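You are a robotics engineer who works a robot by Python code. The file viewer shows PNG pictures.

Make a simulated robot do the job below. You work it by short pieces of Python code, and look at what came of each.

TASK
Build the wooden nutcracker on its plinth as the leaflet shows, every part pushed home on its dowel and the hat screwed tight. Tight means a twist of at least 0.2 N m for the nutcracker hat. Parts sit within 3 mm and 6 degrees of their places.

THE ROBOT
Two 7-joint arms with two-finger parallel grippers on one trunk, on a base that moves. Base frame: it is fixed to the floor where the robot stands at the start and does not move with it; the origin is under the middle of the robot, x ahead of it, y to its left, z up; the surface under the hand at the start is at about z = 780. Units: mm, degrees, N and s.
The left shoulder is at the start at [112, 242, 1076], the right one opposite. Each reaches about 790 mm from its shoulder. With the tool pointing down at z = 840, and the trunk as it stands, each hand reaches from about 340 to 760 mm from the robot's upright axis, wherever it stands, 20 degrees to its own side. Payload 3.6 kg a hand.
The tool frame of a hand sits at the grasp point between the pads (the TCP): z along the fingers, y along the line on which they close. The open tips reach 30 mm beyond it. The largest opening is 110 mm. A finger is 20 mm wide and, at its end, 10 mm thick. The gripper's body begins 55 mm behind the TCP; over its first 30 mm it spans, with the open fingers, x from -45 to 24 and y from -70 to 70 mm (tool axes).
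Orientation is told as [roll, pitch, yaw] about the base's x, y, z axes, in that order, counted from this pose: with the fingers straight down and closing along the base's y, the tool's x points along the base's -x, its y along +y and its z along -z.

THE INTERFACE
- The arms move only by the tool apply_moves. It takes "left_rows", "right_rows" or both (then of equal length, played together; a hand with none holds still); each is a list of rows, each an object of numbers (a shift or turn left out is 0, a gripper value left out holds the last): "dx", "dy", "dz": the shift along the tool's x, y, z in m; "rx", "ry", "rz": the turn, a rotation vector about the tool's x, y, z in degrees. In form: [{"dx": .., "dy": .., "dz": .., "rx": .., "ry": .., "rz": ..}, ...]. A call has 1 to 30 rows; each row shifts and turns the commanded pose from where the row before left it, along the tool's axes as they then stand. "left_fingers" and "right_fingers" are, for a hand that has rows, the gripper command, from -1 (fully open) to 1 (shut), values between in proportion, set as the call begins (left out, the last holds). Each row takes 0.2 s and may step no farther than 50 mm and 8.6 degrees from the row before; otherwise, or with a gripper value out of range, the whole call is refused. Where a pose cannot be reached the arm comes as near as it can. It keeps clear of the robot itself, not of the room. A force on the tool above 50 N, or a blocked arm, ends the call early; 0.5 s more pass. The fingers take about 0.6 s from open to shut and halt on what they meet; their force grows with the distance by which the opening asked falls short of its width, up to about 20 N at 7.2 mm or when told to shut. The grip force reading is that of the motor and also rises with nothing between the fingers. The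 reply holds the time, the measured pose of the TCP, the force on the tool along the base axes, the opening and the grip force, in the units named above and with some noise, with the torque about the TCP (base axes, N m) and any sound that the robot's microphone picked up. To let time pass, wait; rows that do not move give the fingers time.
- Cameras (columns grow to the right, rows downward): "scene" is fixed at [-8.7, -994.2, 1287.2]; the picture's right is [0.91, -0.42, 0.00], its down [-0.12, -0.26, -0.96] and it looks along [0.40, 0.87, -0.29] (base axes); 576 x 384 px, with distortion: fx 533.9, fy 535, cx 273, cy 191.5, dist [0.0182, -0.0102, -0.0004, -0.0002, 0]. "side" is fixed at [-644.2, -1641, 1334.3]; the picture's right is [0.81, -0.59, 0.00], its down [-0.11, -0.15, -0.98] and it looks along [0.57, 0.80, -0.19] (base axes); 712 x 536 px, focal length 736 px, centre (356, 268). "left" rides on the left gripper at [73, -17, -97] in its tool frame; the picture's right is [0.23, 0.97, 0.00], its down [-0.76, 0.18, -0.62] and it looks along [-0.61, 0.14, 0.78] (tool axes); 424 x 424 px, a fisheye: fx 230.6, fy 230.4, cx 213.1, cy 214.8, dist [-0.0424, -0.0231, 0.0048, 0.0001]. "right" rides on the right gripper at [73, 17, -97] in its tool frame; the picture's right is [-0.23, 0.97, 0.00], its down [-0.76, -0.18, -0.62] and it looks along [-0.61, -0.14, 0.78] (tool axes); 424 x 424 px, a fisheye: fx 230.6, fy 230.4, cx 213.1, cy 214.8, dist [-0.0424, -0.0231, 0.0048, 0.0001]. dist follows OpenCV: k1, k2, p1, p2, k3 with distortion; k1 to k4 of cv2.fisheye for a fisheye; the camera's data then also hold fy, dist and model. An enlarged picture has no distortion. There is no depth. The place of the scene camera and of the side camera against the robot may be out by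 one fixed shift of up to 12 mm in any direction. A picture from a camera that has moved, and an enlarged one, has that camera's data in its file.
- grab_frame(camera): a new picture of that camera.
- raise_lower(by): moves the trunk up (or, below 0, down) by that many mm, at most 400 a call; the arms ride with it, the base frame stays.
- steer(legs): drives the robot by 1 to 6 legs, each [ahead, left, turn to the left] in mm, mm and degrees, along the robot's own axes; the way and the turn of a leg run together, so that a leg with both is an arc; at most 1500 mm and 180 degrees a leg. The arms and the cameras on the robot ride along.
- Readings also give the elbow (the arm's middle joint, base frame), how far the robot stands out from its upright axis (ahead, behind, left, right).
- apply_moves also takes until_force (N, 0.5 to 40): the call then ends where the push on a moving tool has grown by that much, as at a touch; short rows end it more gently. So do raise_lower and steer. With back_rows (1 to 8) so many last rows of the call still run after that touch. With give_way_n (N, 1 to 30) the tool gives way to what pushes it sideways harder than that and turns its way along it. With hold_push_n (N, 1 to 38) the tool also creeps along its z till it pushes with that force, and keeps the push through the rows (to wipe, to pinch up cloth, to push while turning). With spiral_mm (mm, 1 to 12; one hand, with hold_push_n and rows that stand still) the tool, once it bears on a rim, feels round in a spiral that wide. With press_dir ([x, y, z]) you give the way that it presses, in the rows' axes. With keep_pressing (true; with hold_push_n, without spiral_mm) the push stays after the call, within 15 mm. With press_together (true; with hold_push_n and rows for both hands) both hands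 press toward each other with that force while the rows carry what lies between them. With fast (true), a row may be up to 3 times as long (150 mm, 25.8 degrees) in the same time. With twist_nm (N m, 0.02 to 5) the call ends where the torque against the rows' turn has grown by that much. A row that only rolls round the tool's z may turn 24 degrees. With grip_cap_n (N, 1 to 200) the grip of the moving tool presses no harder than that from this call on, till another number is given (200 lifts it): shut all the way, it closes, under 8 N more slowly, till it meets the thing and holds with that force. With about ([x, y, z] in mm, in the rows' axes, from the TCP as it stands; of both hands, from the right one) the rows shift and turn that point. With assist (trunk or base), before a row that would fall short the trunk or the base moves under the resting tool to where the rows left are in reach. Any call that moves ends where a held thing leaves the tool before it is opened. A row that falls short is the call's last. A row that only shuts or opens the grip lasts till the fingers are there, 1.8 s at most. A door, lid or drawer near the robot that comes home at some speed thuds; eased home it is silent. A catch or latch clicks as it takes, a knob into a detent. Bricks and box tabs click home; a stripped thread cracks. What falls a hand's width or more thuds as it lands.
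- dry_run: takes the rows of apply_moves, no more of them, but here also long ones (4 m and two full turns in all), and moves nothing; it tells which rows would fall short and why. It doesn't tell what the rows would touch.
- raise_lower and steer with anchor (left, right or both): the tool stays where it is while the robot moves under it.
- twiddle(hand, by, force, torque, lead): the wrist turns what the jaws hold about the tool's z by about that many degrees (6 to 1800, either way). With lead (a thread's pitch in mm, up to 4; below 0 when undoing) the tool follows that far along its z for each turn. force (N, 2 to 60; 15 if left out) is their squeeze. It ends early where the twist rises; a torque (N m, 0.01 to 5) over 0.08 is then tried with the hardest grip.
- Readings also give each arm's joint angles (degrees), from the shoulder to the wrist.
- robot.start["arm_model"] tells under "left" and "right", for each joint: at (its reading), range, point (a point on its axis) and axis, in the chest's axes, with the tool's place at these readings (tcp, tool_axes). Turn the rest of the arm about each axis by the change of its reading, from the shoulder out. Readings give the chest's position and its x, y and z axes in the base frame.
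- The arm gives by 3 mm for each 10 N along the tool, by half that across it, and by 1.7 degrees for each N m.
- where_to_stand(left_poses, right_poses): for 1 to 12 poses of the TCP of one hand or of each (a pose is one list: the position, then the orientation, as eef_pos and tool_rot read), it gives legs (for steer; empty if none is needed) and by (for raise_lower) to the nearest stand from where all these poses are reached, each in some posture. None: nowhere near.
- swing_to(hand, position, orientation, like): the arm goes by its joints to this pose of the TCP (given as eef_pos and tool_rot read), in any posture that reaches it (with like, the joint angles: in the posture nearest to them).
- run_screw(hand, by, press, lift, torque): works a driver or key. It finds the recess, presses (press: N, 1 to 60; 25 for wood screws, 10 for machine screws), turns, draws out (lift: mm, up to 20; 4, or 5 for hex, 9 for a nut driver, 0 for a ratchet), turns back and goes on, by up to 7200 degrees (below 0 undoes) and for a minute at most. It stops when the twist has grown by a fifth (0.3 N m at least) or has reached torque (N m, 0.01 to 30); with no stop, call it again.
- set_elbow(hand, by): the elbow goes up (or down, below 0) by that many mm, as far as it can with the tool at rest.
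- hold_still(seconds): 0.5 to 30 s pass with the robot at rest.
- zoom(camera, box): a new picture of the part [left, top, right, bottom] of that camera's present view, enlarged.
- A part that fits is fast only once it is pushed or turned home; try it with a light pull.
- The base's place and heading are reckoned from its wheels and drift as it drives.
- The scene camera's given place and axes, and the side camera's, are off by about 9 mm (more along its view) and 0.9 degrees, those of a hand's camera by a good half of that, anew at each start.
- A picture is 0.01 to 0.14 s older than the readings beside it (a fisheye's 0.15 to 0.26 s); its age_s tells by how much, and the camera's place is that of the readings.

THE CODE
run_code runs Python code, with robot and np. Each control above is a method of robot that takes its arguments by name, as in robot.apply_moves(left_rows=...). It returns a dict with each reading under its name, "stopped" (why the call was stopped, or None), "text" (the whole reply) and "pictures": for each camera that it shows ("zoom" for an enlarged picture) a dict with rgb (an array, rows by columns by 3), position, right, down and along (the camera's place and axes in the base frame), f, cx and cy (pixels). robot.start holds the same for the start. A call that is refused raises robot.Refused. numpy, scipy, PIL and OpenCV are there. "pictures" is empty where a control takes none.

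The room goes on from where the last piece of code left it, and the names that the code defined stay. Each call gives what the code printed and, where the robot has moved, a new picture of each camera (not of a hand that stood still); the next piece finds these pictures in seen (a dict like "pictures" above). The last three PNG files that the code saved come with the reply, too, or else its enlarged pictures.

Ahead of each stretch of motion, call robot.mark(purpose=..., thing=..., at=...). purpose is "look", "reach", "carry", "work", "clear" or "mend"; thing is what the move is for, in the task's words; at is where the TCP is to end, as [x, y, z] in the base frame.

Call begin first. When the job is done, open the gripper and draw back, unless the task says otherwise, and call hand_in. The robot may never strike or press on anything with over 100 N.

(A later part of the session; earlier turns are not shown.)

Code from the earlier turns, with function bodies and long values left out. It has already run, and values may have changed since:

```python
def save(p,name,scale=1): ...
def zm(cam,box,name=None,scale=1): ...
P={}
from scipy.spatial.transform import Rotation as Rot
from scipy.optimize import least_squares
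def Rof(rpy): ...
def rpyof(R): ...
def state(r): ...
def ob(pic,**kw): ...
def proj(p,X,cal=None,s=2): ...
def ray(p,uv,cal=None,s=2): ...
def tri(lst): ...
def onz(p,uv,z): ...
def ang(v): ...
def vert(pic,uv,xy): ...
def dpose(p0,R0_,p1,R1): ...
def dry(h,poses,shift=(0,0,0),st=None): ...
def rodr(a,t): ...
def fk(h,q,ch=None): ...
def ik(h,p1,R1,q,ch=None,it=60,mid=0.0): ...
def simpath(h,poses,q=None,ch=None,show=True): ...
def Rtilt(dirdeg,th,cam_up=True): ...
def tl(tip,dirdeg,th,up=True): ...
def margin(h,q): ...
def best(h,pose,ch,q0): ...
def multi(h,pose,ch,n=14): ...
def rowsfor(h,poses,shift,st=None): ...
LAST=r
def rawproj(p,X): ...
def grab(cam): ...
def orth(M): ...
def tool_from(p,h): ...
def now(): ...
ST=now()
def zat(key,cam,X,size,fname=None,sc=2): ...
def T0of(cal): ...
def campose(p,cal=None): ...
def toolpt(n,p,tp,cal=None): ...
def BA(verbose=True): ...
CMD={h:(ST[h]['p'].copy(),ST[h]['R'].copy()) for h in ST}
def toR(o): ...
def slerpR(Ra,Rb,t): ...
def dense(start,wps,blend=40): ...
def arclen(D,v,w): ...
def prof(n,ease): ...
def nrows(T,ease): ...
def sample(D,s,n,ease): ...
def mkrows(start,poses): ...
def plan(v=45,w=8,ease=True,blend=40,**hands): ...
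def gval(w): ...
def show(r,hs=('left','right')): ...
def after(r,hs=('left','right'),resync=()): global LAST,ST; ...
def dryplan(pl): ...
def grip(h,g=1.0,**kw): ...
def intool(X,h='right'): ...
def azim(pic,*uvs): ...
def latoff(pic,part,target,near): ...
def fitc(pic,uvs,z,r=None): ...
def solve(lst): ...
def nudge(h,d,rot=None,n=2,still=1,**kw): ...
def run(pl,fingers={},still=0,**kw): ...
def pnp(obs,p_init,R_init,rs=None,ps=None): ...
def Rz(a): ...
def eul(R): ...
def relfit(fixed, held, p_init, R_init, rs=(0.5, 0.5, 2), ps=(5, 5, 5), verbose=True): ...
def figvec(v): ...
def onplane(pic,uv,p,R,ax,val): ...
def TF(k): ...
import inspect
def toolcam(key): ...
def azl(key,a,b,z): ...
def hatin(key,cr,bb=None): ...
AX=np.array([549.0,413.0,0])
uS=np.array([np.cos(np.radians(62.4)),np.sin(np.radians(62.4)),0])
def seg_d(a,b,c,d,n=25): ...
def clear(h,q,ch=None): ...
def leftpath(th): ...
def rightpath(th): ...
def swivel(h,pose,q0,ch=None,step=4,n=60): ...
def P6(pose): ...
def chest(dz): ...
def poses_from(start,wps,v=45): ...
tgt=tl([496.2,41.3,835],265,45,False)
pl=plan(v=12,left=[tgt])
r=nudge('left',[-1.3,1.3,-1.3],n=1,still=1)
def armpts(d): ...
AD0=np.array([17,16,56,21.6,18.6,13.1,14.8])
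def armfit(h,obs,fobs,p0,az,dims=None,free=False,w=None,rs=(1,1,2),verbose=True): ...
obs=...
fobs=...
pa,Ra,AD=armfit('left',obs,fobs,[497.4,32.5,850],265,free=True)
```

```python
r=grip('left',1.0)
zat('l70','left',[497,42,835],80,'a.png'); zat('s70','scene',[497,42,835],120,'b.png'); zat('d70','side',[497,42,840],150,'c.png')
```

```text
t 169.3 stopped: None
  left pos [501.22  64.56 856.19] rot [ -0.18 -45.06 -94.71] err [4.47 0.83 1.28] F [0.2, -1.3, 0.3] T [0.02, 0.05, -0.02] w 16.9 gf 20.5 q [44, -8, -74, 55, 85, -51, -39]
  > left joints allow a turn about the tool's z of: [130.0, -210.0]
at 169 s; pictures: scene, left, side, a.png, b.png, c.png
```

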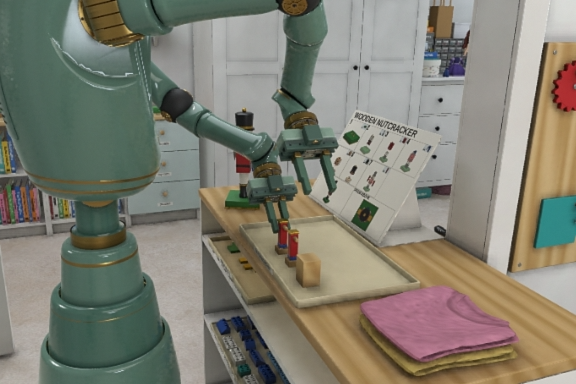

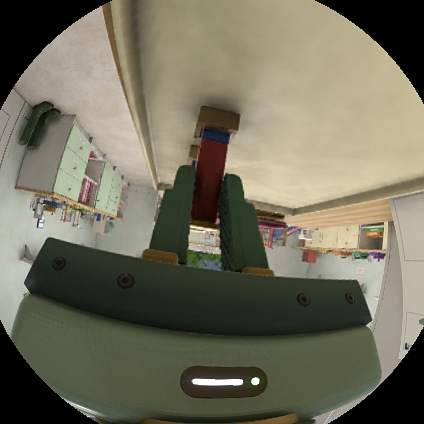

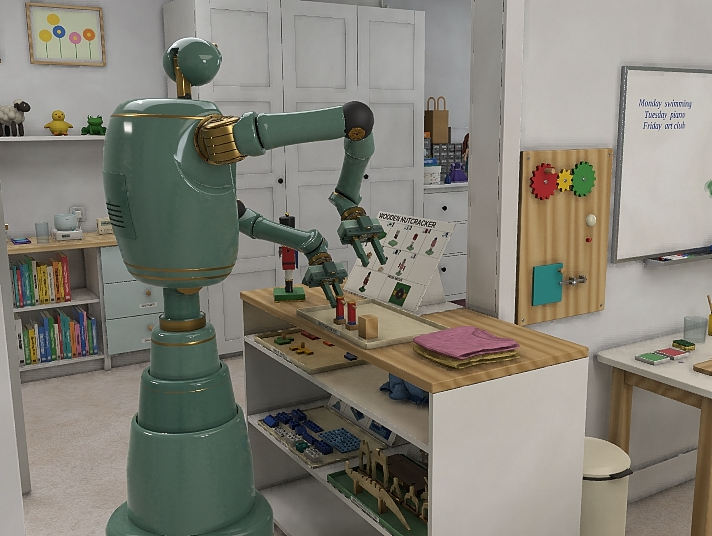

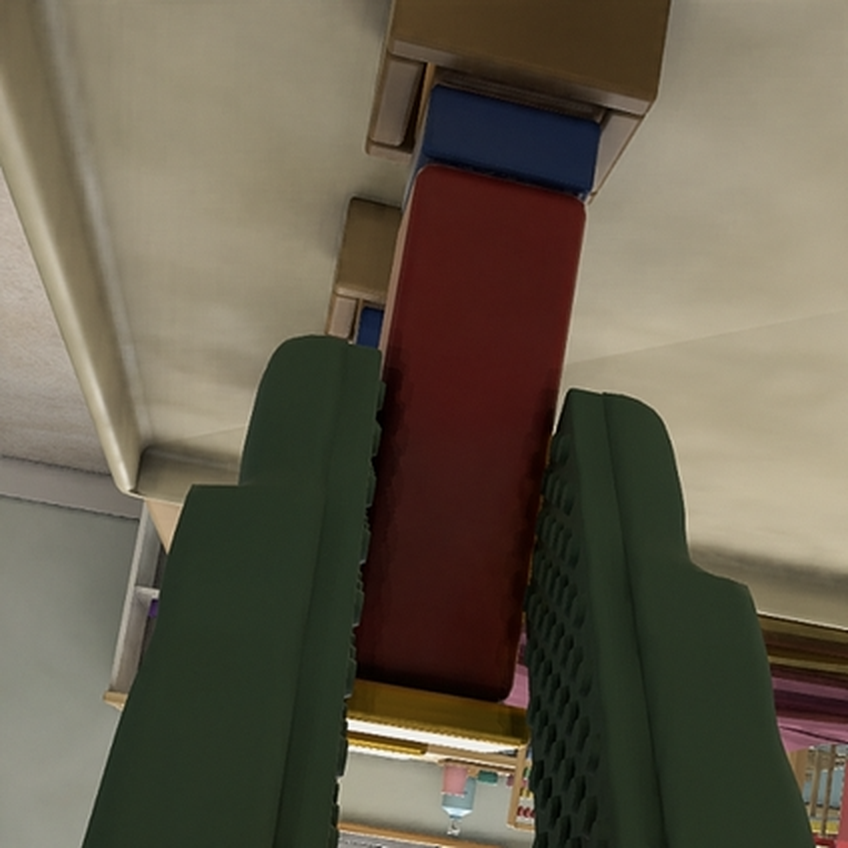

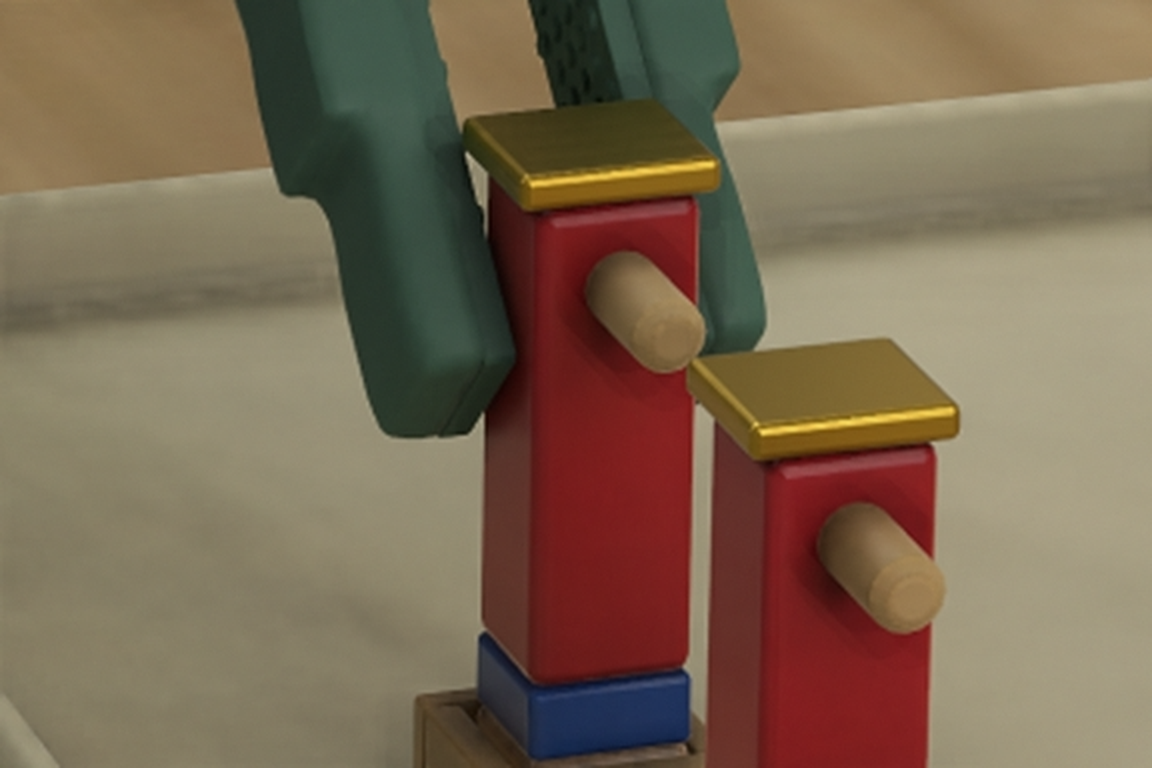

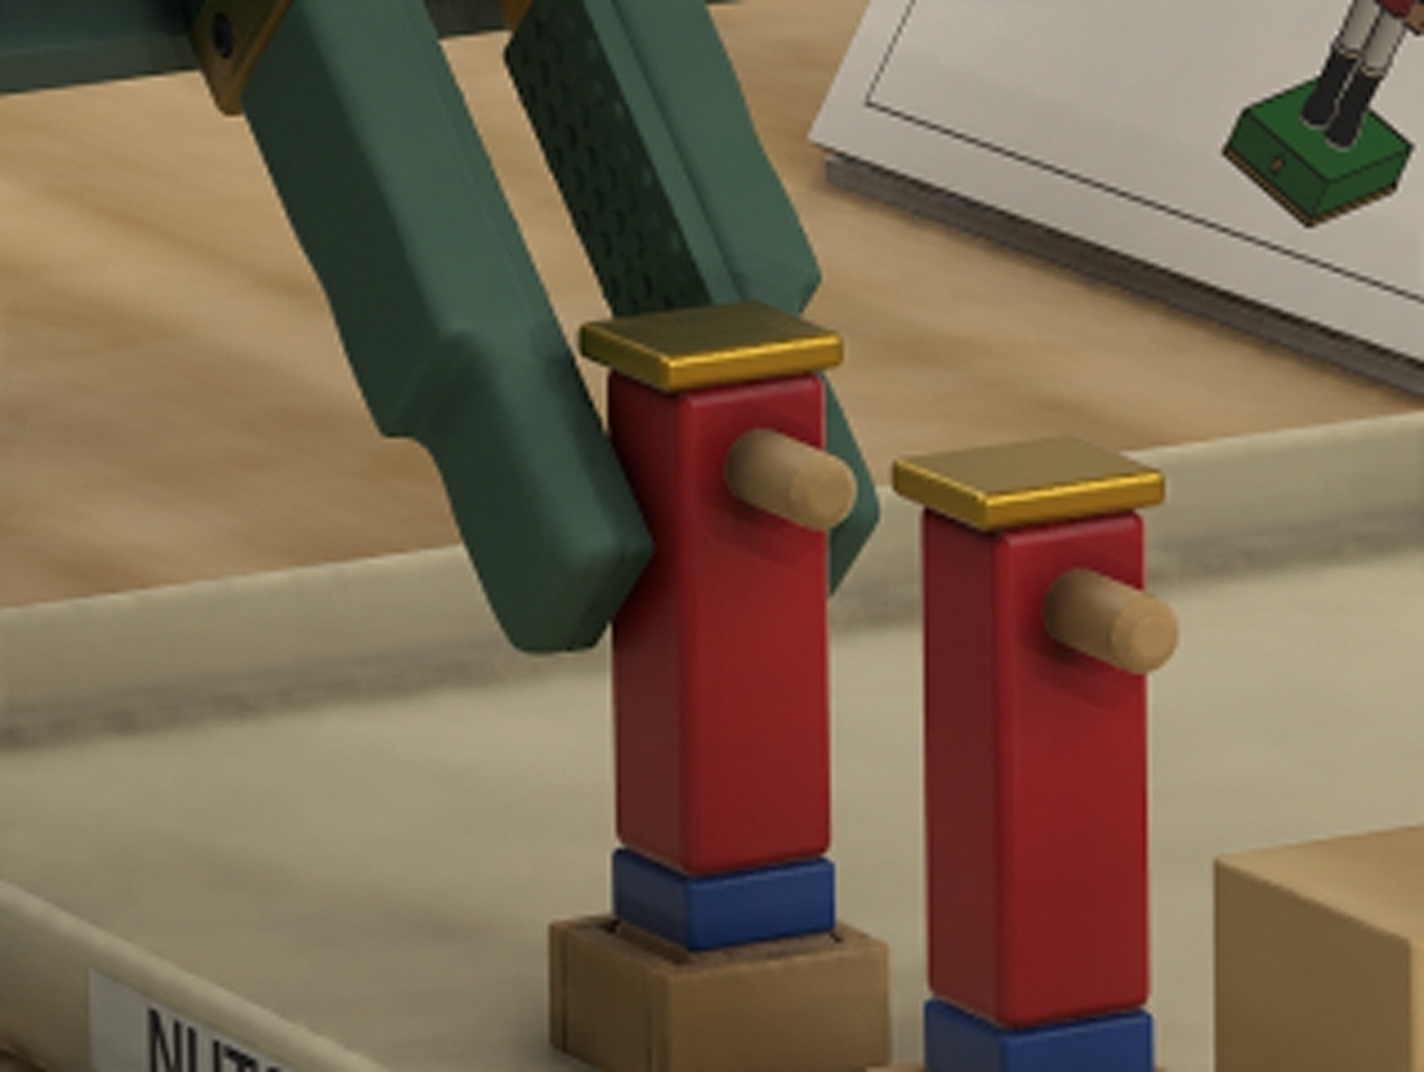

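```python
obs=[('d70','eim',(668,356)),('d70','eom',(581,325)),('d70','eop',(755,299)),('d70','eip',(843,335)),('d70','bim',(689,875)),('d70','bom',(617,850)),('d70','bip',(831,857)),('d70','d',(829,499)),('d70','uim',(669,391)),('d70','uip',(844,367)),
     ('s70','eim',(525,175)),('s70','eom',(463,119)),('s70','eop',(655,98)),('s70','eip',(720,159)),('s70','d',(673,336)),('s70','bom',(481,628)),('s70','bim',(530,686)),('s70','bip',(689,667)),
     ('l70','bom',(419,162)),('l70','bop',(587,199)),('l70','top',(511,705))]
fobs=[('d70',(-1,-1),(654,547)),('d70',(1,-1),(596,645)),('s70',(-1,-1),(516,359)),('s70',(1,-1),(472,433)),('l70',(1,-1),(381,349)),('l70',(1,1),(569,389))]
pa,Ra,_=armfit('left',obs,fobs,[498,32,850],265,dims=AD)
INH={'left':(ST['left']['R'].T@(pa-ST['left']['p']),ST['left']['R'].T@Ra)}
print(INH['left'][0], eul(Rtilt(0,45,False)@INH['left'][1]))
def handfor(h,origin,az):
    t,Rr=INH[h]; R=Rz(az)@Rr.T; return (np.array(origin,float)-R@t,R)
HZ=943.1
hovL=handfor('left',AX+(30+14.6+10)*uS+[0,0,HZ],242.4); print(hovL[0],rpyof(hovL[1]))
p0,R0=CMD['left']
Lw=[(p0+[0,0,32],R0,12),tl([494,190,1010],265,45,False)+(80,),tl([500,400,1175],258,40,False)+(90,),tl([590,520,1090],245,42,False)+(70,),(hovL[0]+22*uS+[0,0,25],hovL[1],20),hovL]
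plL=plan(v=45,left=Lw)['left']; print(len(plL))
plR=plan(v=14,right=[tl([490,-17,884],265,45,False)])['right']; print(len(plR))
n=len(plL); plR=([CMD['right']]*7+plR+[plR[-1]]*n)[:n]
pl={'left':plL,'right':plR}; print(dryplan(pl))
o=simpath('left',plL,q=LAST['left_joint angles']); print([clear('left',q)[1:] for q,_ in o])
m=armpts(AD); body=np.array([[14.6,0,0],[0,0,-66],[-16,0,-66],[0,0,13],[-8,0,-30]])
for (p,R),(b,Rb) in zip(plL,plR):
    X=p+(INH['left'][0]+body@INH['left'][1].T)@R.T
    d=[np.linalg.norm(x-(AX+[0,0,np.clip(x[2],780,1045)])) for x in X]; print(np.round(p),'toy-axis',round(min(d)),'cam-axis',round(np.linalg.norm((lambda x:x-(AX+[0,0,np.clip(x[2],780,1045)]))(p+R@[73,-17,-97]))),'toy-camR',round(np.linalg.norm(X-(b+Rb@[73,17,-97]),axis=1).min()))
```

```text
res [-0.5  0.8 -0.2 -0.3  0.8  0.4  0.5 -0.9  0.6  1.2 -0.3 -1.8  0.3 -0.6 -0.9 -1.4 -0.7  0.5  0.2  0.1  0.5  1.1  0.2 -0.5  0.5 -0.3  0.6 -1.2 -0.2  0.7 -0.6
  0.9  1.3  0.1 -0.7 -0.   0.1 -0.3 -0.8 -0.9 -0.3 -0.2  0.8  0.9 -0.3  1.  -0.  -0.7 -1.5 -0.1  0.9  1.3  0.   0. ]
origin [498.41  31.28 850.31] +- [0.19 0.34 0.17] rot [ -0.26   0.06 -94.68] +- [0.23 0.15 0.32]
dims [17.23 15.85 56.52 21.47 18.48 13.31 14.67] finger [ 0.09 -0.07] {'left': array([0.1, 0.1, 0.1]), 'scene': array([-1.4,  2.5, -1.3]), 'side': array([-2.3,  1. , -1. ])}
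upper fingertip corner in arm frame [-5.09  0.01 -8.23]
[-19.43   0.02  27.8 ] [-0.13  0.12  0.16]
[589.82 490.96 948.95] [   0.18  -45.12 -117.88]
20
14
every row is in reach
l [496.75  63.73 872.73] [0. 0. 0.] q [ 45  -6 -76  59  85 -51 -34] elb [ 367  440 1080] err 0/0
l [496.65  79.95 902.79] [0. 0. 0.] q [ 47  -1 -76  70  84 -55 -26] elb [ 379  468 1085] err 0/0
l [496.46 111.79 933.96] [0. 0. 0.] q [ 49   7 -76  81  85 -58 -19] elb [ 387  508 1092] err 0/0
l [496.26 143.62 965.12] [0. 0. 0.] q [ 51  13 -75  91  87 -62 -14] elb [ 394  543 1103] err 0/0
l [496.17 175.65 996.08] [ 0. -0. -0.] q [ 54  19 -74  99  90 -65 -11] elb [ 397  577 1117] err 0/0
l [ 496.48  208.47 1026.21] [ 0. -0. -0.] q [ 56  25 -72 105  95 -67  -9] elb [ 399  608 1135] err 0/0
l [ 497.23  242.09 1055.41] [ 1. -0. -1.] q [ 59  31 -70 110 102 -70  -9] elb [ 397  637 1156] err 0/0
l [ 498.42  276.5  1083.69] [ 2. -0. -2.] q [ 62  37 -68 114 109 -74 -10] elb [ 393  665 1177] err 0/0
l [ 499.78  311.22 1111.56] [ 2. -0. -3.] q [ 66  42 -66 116 117 -77 -12] elb [ 385  690 1199] err 0/0
l [ 501.14  345.94 1139.44] [ 3. -0. -5.] q [ 69  47 -64 117 126 -82 -14] elb [ 374  712 1221] err 0/0
l [ 505.41  382.99 1163.51] [ 4. -0. -6.] q [ 72  52 -63 115 135 -87 -17] elb [ 361  731 1240] err 0/0
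l [ 518.31  423.97 1173.58] [ 4. -0. -9.] q [ 73  56 -61 110 143 -94 -23] elb [ 349  743 1249] err 0/0
l [ 539.16  461.96 1164.96] [  4.  -0. -12.] q [  72   56  -60  102  149 -102  -31] elb [ 345  745 1247] err 0/0
l [ 563.01  493.36 1144.35] [  4.  -0. -15.] q [  70   54  -59   91  152 -110  -38] elb [ 351  738 1238] err 0/0
l [ 584.43  518.21 1114.73] [  3.  -0. -18.] q [  67   50  -57   80  154 -118  -44] elb [ 361  725 1223] err 0/0
l [ 596.89  527.46 1073.51] [  2.  -0. -21.] q [  63   46  -54   71  151 -122  -50] elb [ 370  707 1201] err 0/0
l [ 599.4   521.61 1029.57] [  1.  -0. -22.] q [  58   41  -50   65  146 -123  -55] elb [ 373  688 1175] err 0/0
l [599.67 512.57 985.96] [  0.  -0. -23.] q [  54   36  -48   59  141 -122  -62] elb [ 376  668 1154] err 0/0
l [594.37 499.66 960.1 ] [ -0.  -0. -23.] q [  52   34  -47   58  137 -119  -65] elb [ 374  657 1140] err 0/0
l [589.82 490.96 948.95] [ -0.  -0. -23.] q [  50   33  -47   58  136 -117  -66] elb [ 371  654 1133] err 0/0
[[144, 219], [129, 203], [114, 175], [110, 154], [116, 144], [133, 143], [156, 141], [184, 137], [215, 132], [249, 127], [283, 122], [307, 117], [318, 108], [322, 103], [319, 105], [301, 104], [274, 99], [248, 91], [228, 77], [218, 67]]
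[497.  64. 873.] toy-axis 370 cam-axis 235 toy-camR 149
[497.  80. 903.] toy-axis 354 cam-axis 220 toy-camR 126
[496. 112. 934.] toy-axis 323 cam-axis 189 toy-camR 117
[496. 144. 965.] toy-axis 292 cam-axis 160 toy-camR 119
[496. 176. 996.] toy-axis 260 cam-axis 130 toy-camR 136
[ 496.  208. 1026.] toy-axis 228 cam-axis 102 toy-camR 164
[ 497.  242. 1055.] toy-axis 195 cam-axis 80 toy-camR 199
[ 498.  276. 1084.] toy-axis 161 cam-axis 80 toy-camR 234
[ 500.  311. 1112.] toy-axis 127 cam-axis 103 toy-camR 270
[ 501.  346. 1139.] toy-axis 97 cam-axis 137 toy-camR 303
[ 505.  383. 1164.] toy-axis 77 cam-axis 174 toy-camR 337
[ 518.  424. 1174.] toy-axis 65 cam-axis 203 toy-camR 372
[ 539.  462. 1165.] toy-axis 54 cam-axis 222 toy-camR 399
[ 563.  493. 1144.] toy-axis 60 cam-axis 237 toy-camR 418
[ 584.  518. 1115.] toy-axis 82 cam-axis 249 toy-camR 429
[ 597.  527. 1074.] toy-axis 79 cam-axis 250 toy-camR 421
[ 599.  522. 1030.] toy-axis 72 cam-axis 240 toy-camR 398
[600. 513. 986.] toy-axis 64 cam-axis 233 toy-camR 375
[594. 500. 960.] toy-axis 50 cam-axis 219 toy-camR 350
[590. 491. 949.] toy-axis 40 cam-axis 209 toy-camR 333
at 169 s; pictures: scene, side
```

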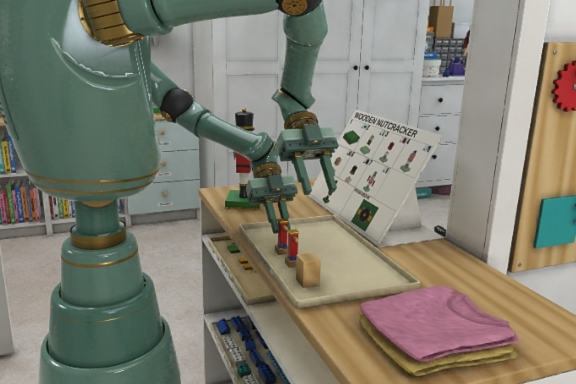

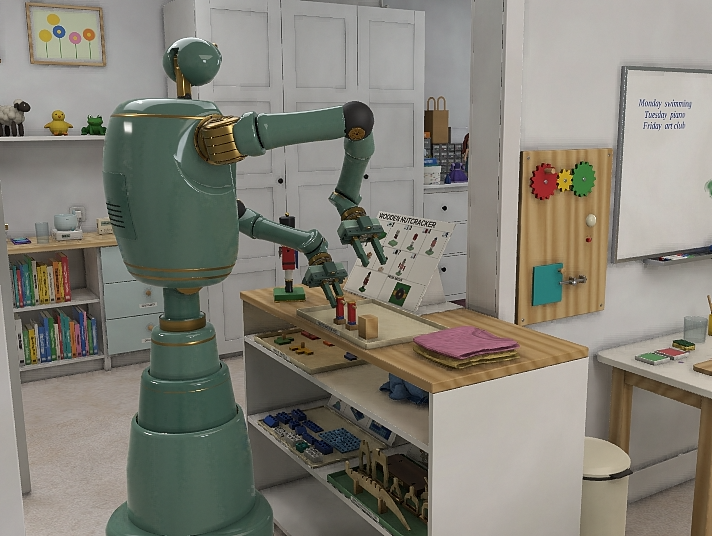

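```python
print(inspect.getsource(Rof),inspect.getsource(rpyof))
R0=np.diag([-1.,1,-1]); print(rpyof(ST['left']['R']),LAST['left_tool_rot'])
pc,Rc_=CMD['left']
lift=[(pc+[0,0,z],Rc_) for z in (6,17)]
Lw=[(pc+[0,2,45],Rc_,20),tl([490,125,1020],265,45,False)+(70,),tl([497,380,1190],258,40,False)+(90,),tl([592,523,1110],245,42,False)+(70,),(hovL[0]+22*uS+[0,0,28],hovL[1],20),hovL]
plL=lift+poses_from(lift[-1],Lw)
plL=plL[:-1]+[((plL[-2][0]+2*hovL[0])/3,hovL[1]),hovL]
plR=plan(v=14,right=[tl([490,-17,884],265,45,False)])['right']
n=len(plL); plR=([CMD['right']]*(n-len(plR))+plR)
pl={'left':plL,'right':plR}; txt=dryplan(pl); print(n,txt)
o=simpath('left',plL,q=LAST['left_joint angles'],show=False); cl=[min(clear('left',q)[:2]) for q,_ in o]; print(cl)
dax=lambda x:np.linalg.norm(x-(AX+[0,0,np.clip(x[2],780,1045)]))
T=[]
for (p,R),(b,Rb) in zip(plL,plR):
    X=p+(INH['left'][0]+body@INH['left'][1].T)@R.T
    T.append((round(min(dax(x) for x in X)),round(dax(p+R@[73,-17,-97])),round(np.linalg.norm(np.vstack([X,p+R@[-45,0,-55],p+R@[-45,0,-85]])-(b+Rb@[73,17,-97]),axis=1).min())))
print(T)
```

```text
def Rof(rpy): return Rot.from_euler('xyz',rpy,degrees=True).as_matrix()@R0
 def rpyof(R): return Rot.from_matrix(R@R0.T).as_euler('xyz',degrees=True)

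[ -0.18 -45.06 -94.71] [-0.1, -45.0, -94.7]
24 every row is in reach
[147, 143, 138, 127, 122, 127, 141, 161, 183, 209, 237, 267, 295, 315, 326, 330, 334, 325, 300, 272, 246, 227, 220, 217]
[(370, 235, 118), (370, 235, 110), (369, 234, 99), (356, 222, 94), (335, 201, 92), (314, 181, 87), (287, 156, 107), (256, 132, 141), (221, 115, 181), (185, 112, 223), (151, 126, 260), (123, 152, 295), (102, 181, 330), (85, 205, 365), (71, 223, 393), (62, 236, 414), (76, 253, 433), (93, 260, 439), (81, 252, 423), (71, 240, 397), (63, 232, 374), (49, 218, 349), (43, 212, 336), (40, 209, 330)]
at 169 s; pictures: scene, side
```

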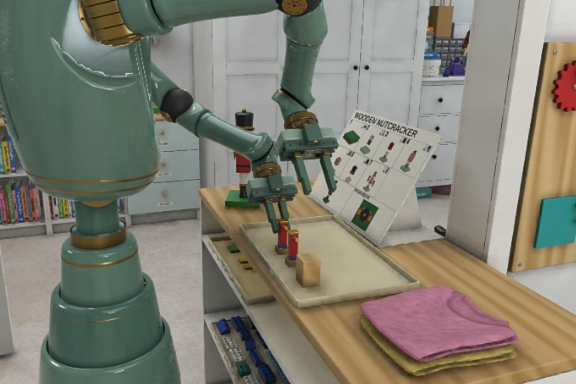

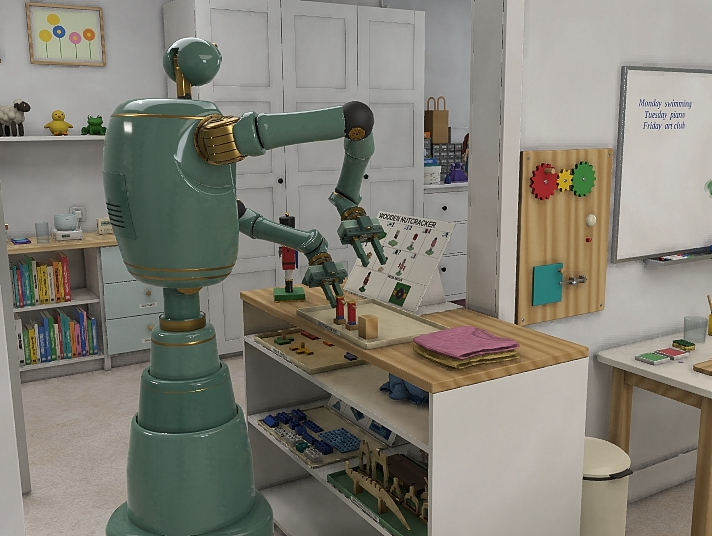

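```python
robot.mark(purpose='carry',thing='nutcracker arm',at=[float(x) for x in hovL[0]])
r=run(pl,still=1); print(r['left_elbow'],r['right_elbow'],r['chest position'])
zat('r71','right',[489,-28,845],110,'a.png'); zat('s71','scene',[489,-28,850],150,'b.png'); zat('d71','side',[489,-28,850],150,'c.png')
zat('l71','left',AX+40*uS+[0,0,930],110)
```

```text
t 174.5 stopped: None
  left pos [592.54 493.65 950.47] rot [   0.55  -44.98 -118.03] err [2.72 2.69 1.52] F [-0.3, -0.3, -0.3] T [0.01, 0.0, -0.01] w 16.9 gf 19.6 q [54, 36, -57, 59, 140, -111, -69]
  right pos [491.02   2.77 907.88] rot [  0.   -44.8  -95.11] err [-0.82 -1.37  2.67] F [0.9, 0.1, 0.2] T [0.03, 0.02, 0.0] w 41.5 gf 0.0 q [88, 17, -135, 95, -137, 108, -34]
  > left joints allow a turn about the tool's z of: [130.0, -260.0]
  > right joints allow a turn about the tool's z of: [220.0, -140.0]
[375.9, 666.4, 1148.9] [460.4, -54.2, 1257.0] [139.4, 259.2, 1306.9]
at 175 s; pictures: scene, right, left, side, a.png, b.png, c.png
```

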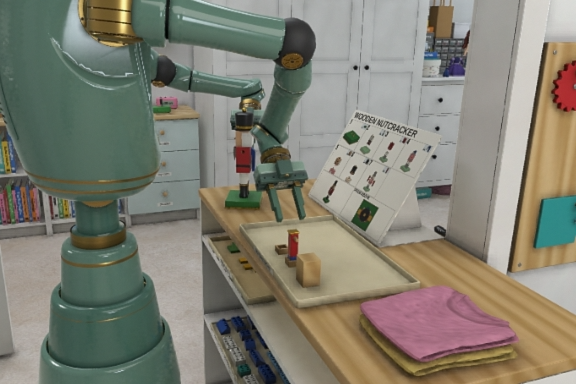

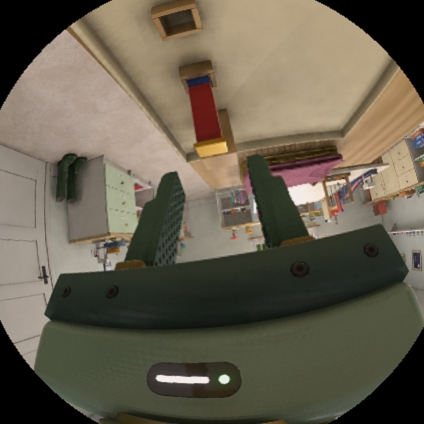

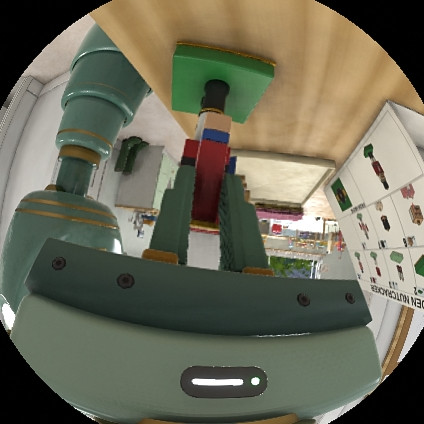

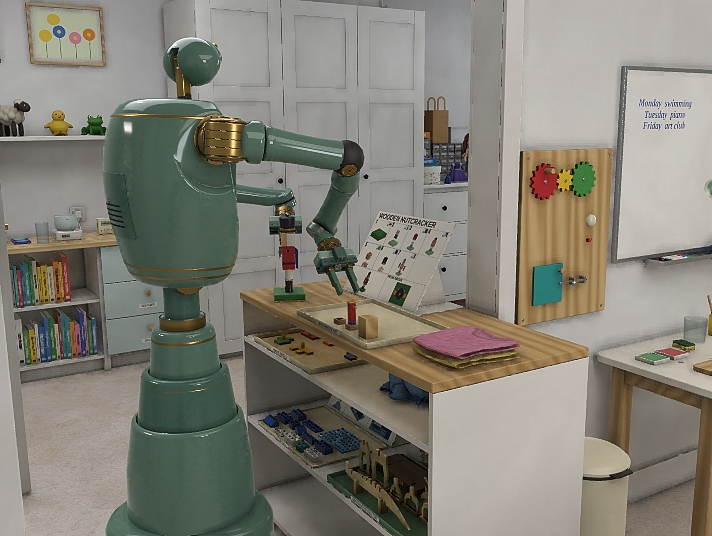

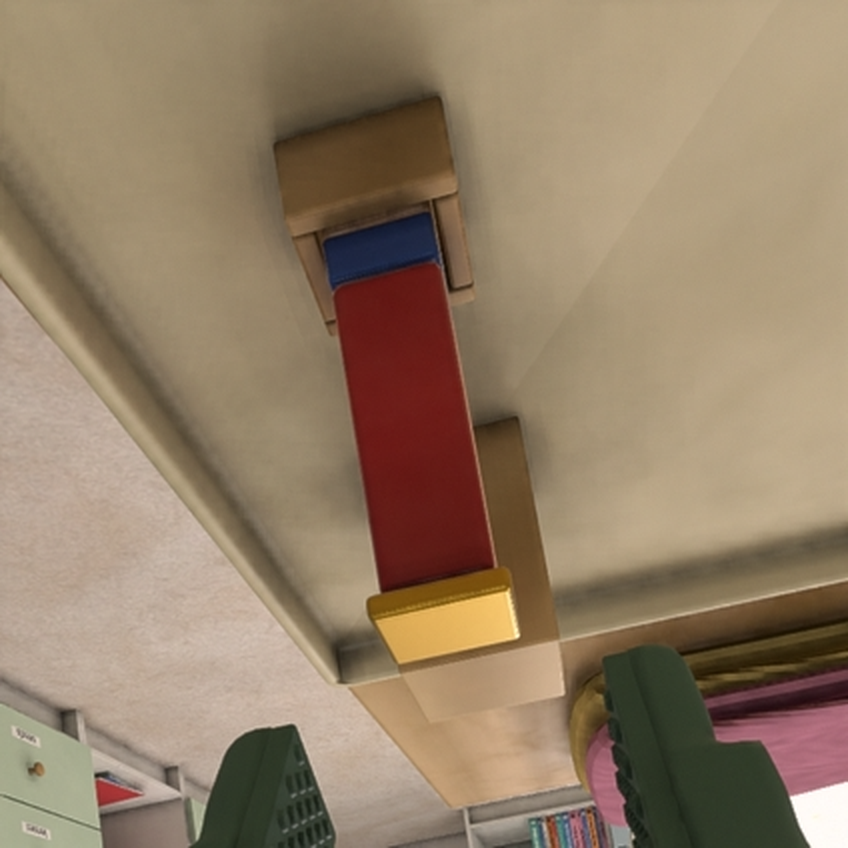

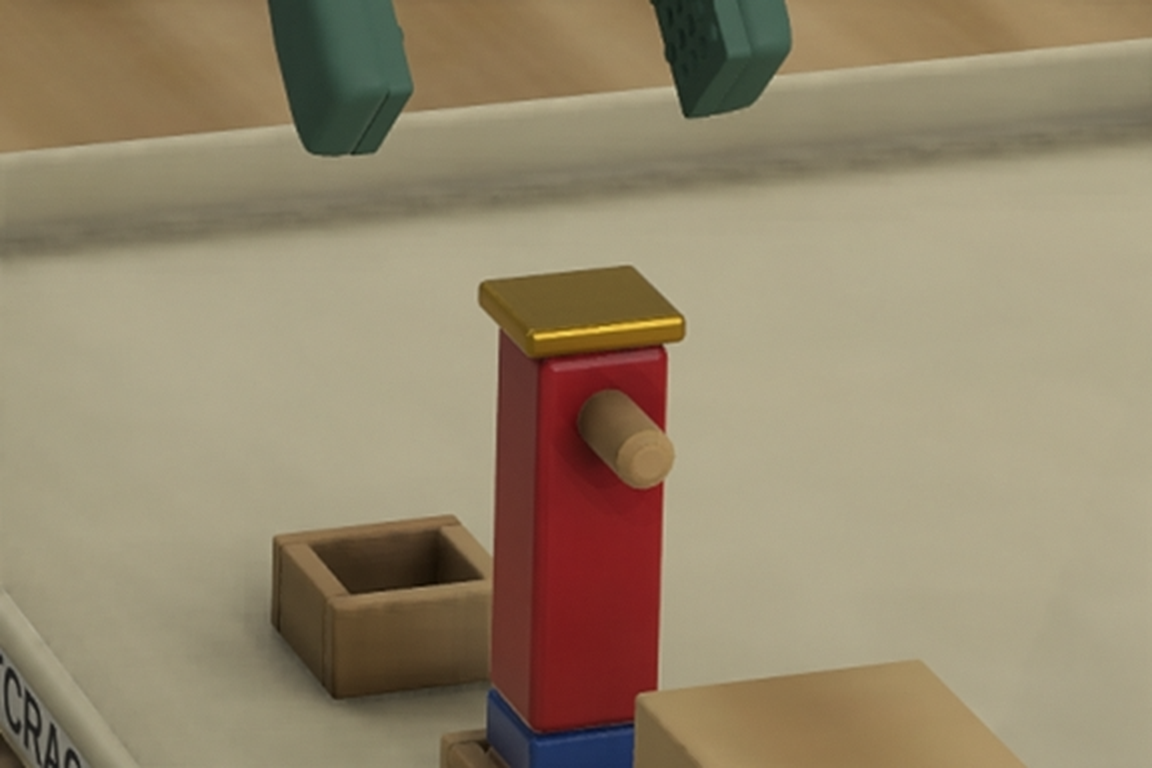

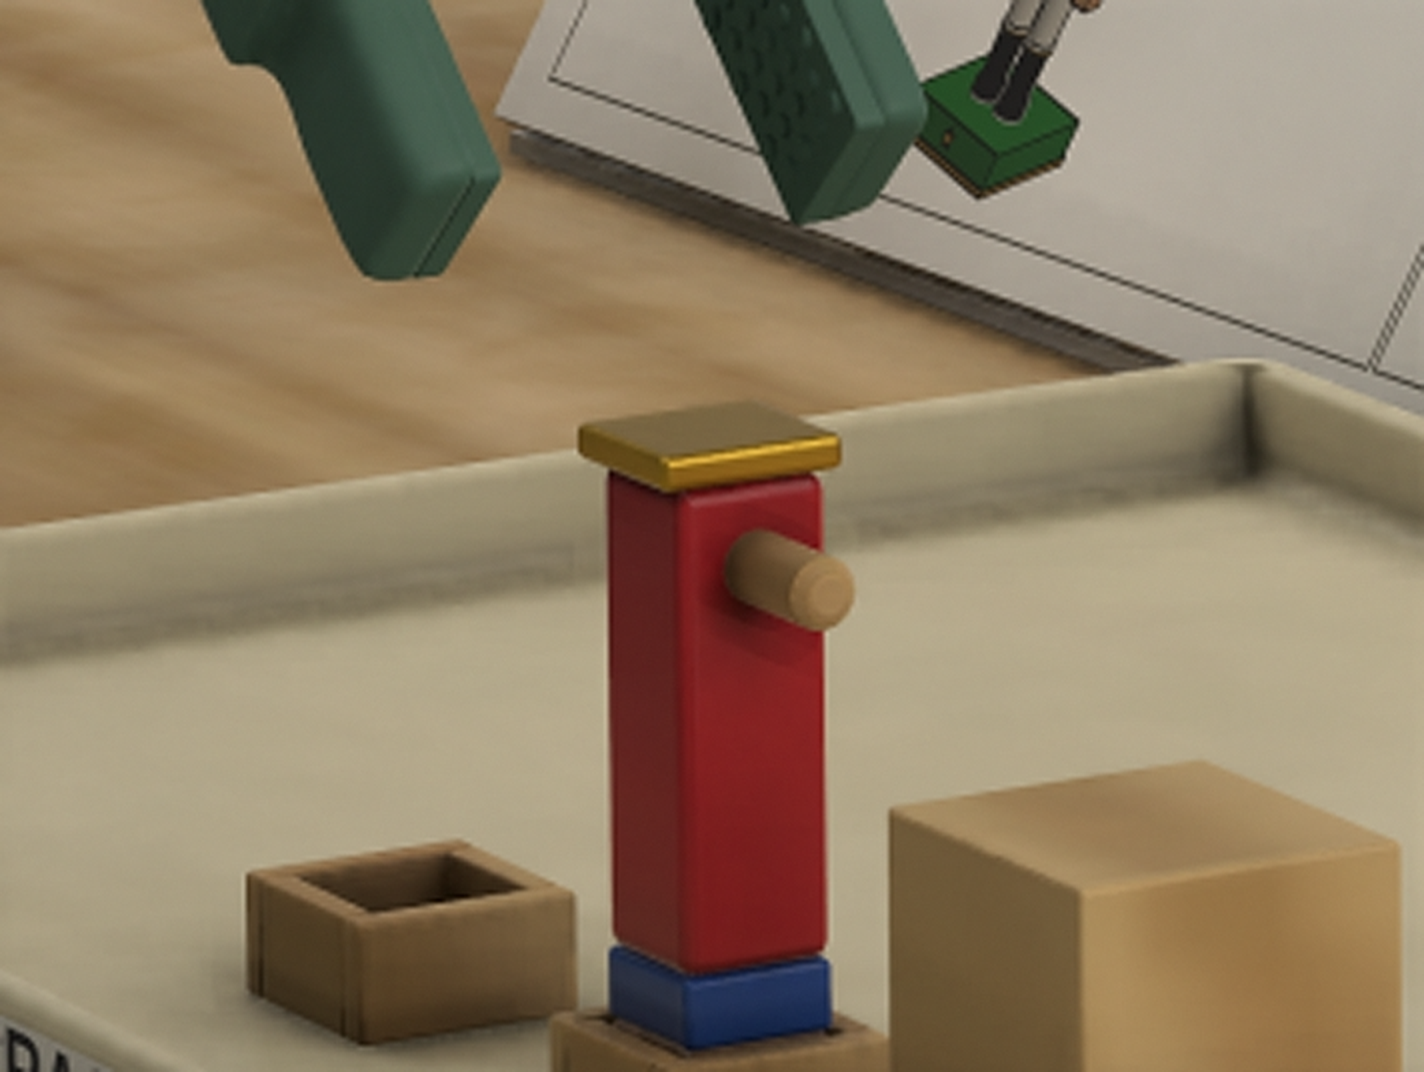

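```python
obs=[('d71','eim',(667,459)),('d71','eom',(579,426)),('d71','eop',(753,401)),('d71','eip',(841,437)),('d71','bim',(686,977)),('d71','bom',(612,947)),('d71','bip',(828,957)),('d71','d',(828,598)),('d71','uim',(668,493)),('d71','uip',(841,468)),
     ('s71','eim',(529,332)),('s71','eom',(479,283)),('s71','eop',(632,265)),('s71','eip',(685,315)),('s71','d',(648,461)),('s71','bom',(491,688)),('s71','bim',(532,736)),('s71','uim',(529,359)),
     ('r71','bom',(333,287)),('r71','bop',(441,261)),('r71','uom',(367,597)),('r71','uop',(510,565)),('r71','eom',(372,619)),('r71','eop',(513,587)),('r71','eim',(399,666)),('r71','eip',(521,637))]
fobs=[('d71',(-1,-1),(500,177)),('d71',(1,-1),(441,274)),('d71',(1,1),(796,224)),('d71',(-1,1),(857,127)),('s71',(-1,-1),(413,89)),('s71',(1,-1),(377,151)),('s71',(1,1),(684,118)),('s71',(-1,1),(723,57)),
      ('r71',(1,-1),(296,725)),('r71',(1,1),(603,657))]
pb,Rb2,_=armfit('right',obs,fobs,[489,-37,850],265,dims=AD)
tipnow=ST['right']['p']+30*ST['right']['R'][:,2]
tiptgt=pb+Rb2@[-3.4-7.07,0,-7.4-7.07]; print('tip now',tipnow,'target',tiptgt,'CMD tip',CMD['right'][0]+30*CMD['right'][1][:,2], 'reading2',LAST['right_eef_pos'])
```

```text
res [-0.6  0.6 -0.1 -0.1  0.4 -0.1  0.2 -0.9  0.9  0.5  0.7 -0.8  0.1 -0.5 -1.3  0.1 -0.9  0.7  0.4  0.5  0.4  0.2 -0.1 -0.5  0.1 -0.1  0.1 -0.2 -0.5  0.1 -0.6
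  0.2  0.6  0.   0.   0.2  0.2  1.4 -1.3 -0.7  0.6  0.2 -0.6 -0.5 -0.1  0.8  0.1  0.4 -0.5 -1.   1.9 -0.7  0.8 -0.1  0.6 -0.1 -0.6 -0.1 -0.5  0.2 -0.2  0.7
 -1.   0.2  0.  -0.5  1.1 -0.4 -0.2 -0.1 -0.   0.3]
origin [487.87 -38.62 850.39] +- [0.17 0.27 0.15] rot [ -0.17   0.07 -95.35] +- [0.2  0.14 0.29]
dims [17.22 15.89 56.59 21.46 18.48 13.27 14.67] finger [-0.17  0.01] {'right': array([ 0.1,  0.3, -0.2]), 'scene': array([ 0.6,  1.6, -1.4]), 'side': array([-1.7, -1.2, -1. ])}
upper fingertip corner in arm frame [-13.32  -0.73  43.23]
tip now [489.14 -18.29 886.59] target [488.8  -28.18 835.93] CMD tip [490. -17. 884.] reading2 [492.5, 4.5, 906.3]
at 175 s; pictures: none, as the robot has not moved
```

```python
tgt=tl([489.2,-27.4,834.5],264.8,45,False)
robot.mark(purpose='reach',thing='nutcracker arm',at=[float(x) for x in tgt[0]])
pl=plan(v=12,right=[tgt]); print(len(pl['right']),dryplan(pl))
r=run(pl,still=1); print(r['right_eef_pos'])
zat('r72','right',[489,-28,835],80,'a.png'); zat('s72','scene',[489,-28,840],120,'b.png'); zat('d72','side',[489,-28,840],150,'c.png')
```

```text
7 every row is in reach
t 176.6 stopped: None
  right pos [491.76  -7.62 856.95] rot [  0.12 -44.75 -95.19] err [ 0.64 -1.35  1.24] F [0.6, -0.1, -0.1] T [0.06, 0.02, -0.04] w 41.5 gf 0.1 q [81, 17, -136, 87, -140, 104, -34]
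  > right joints allow a turn about the tool's z of: [220.0, -140.0]
[491.2, -7.3, 855.0]
at 177 s; pictures: scene, right, side, a.png, b.png, c.png
```

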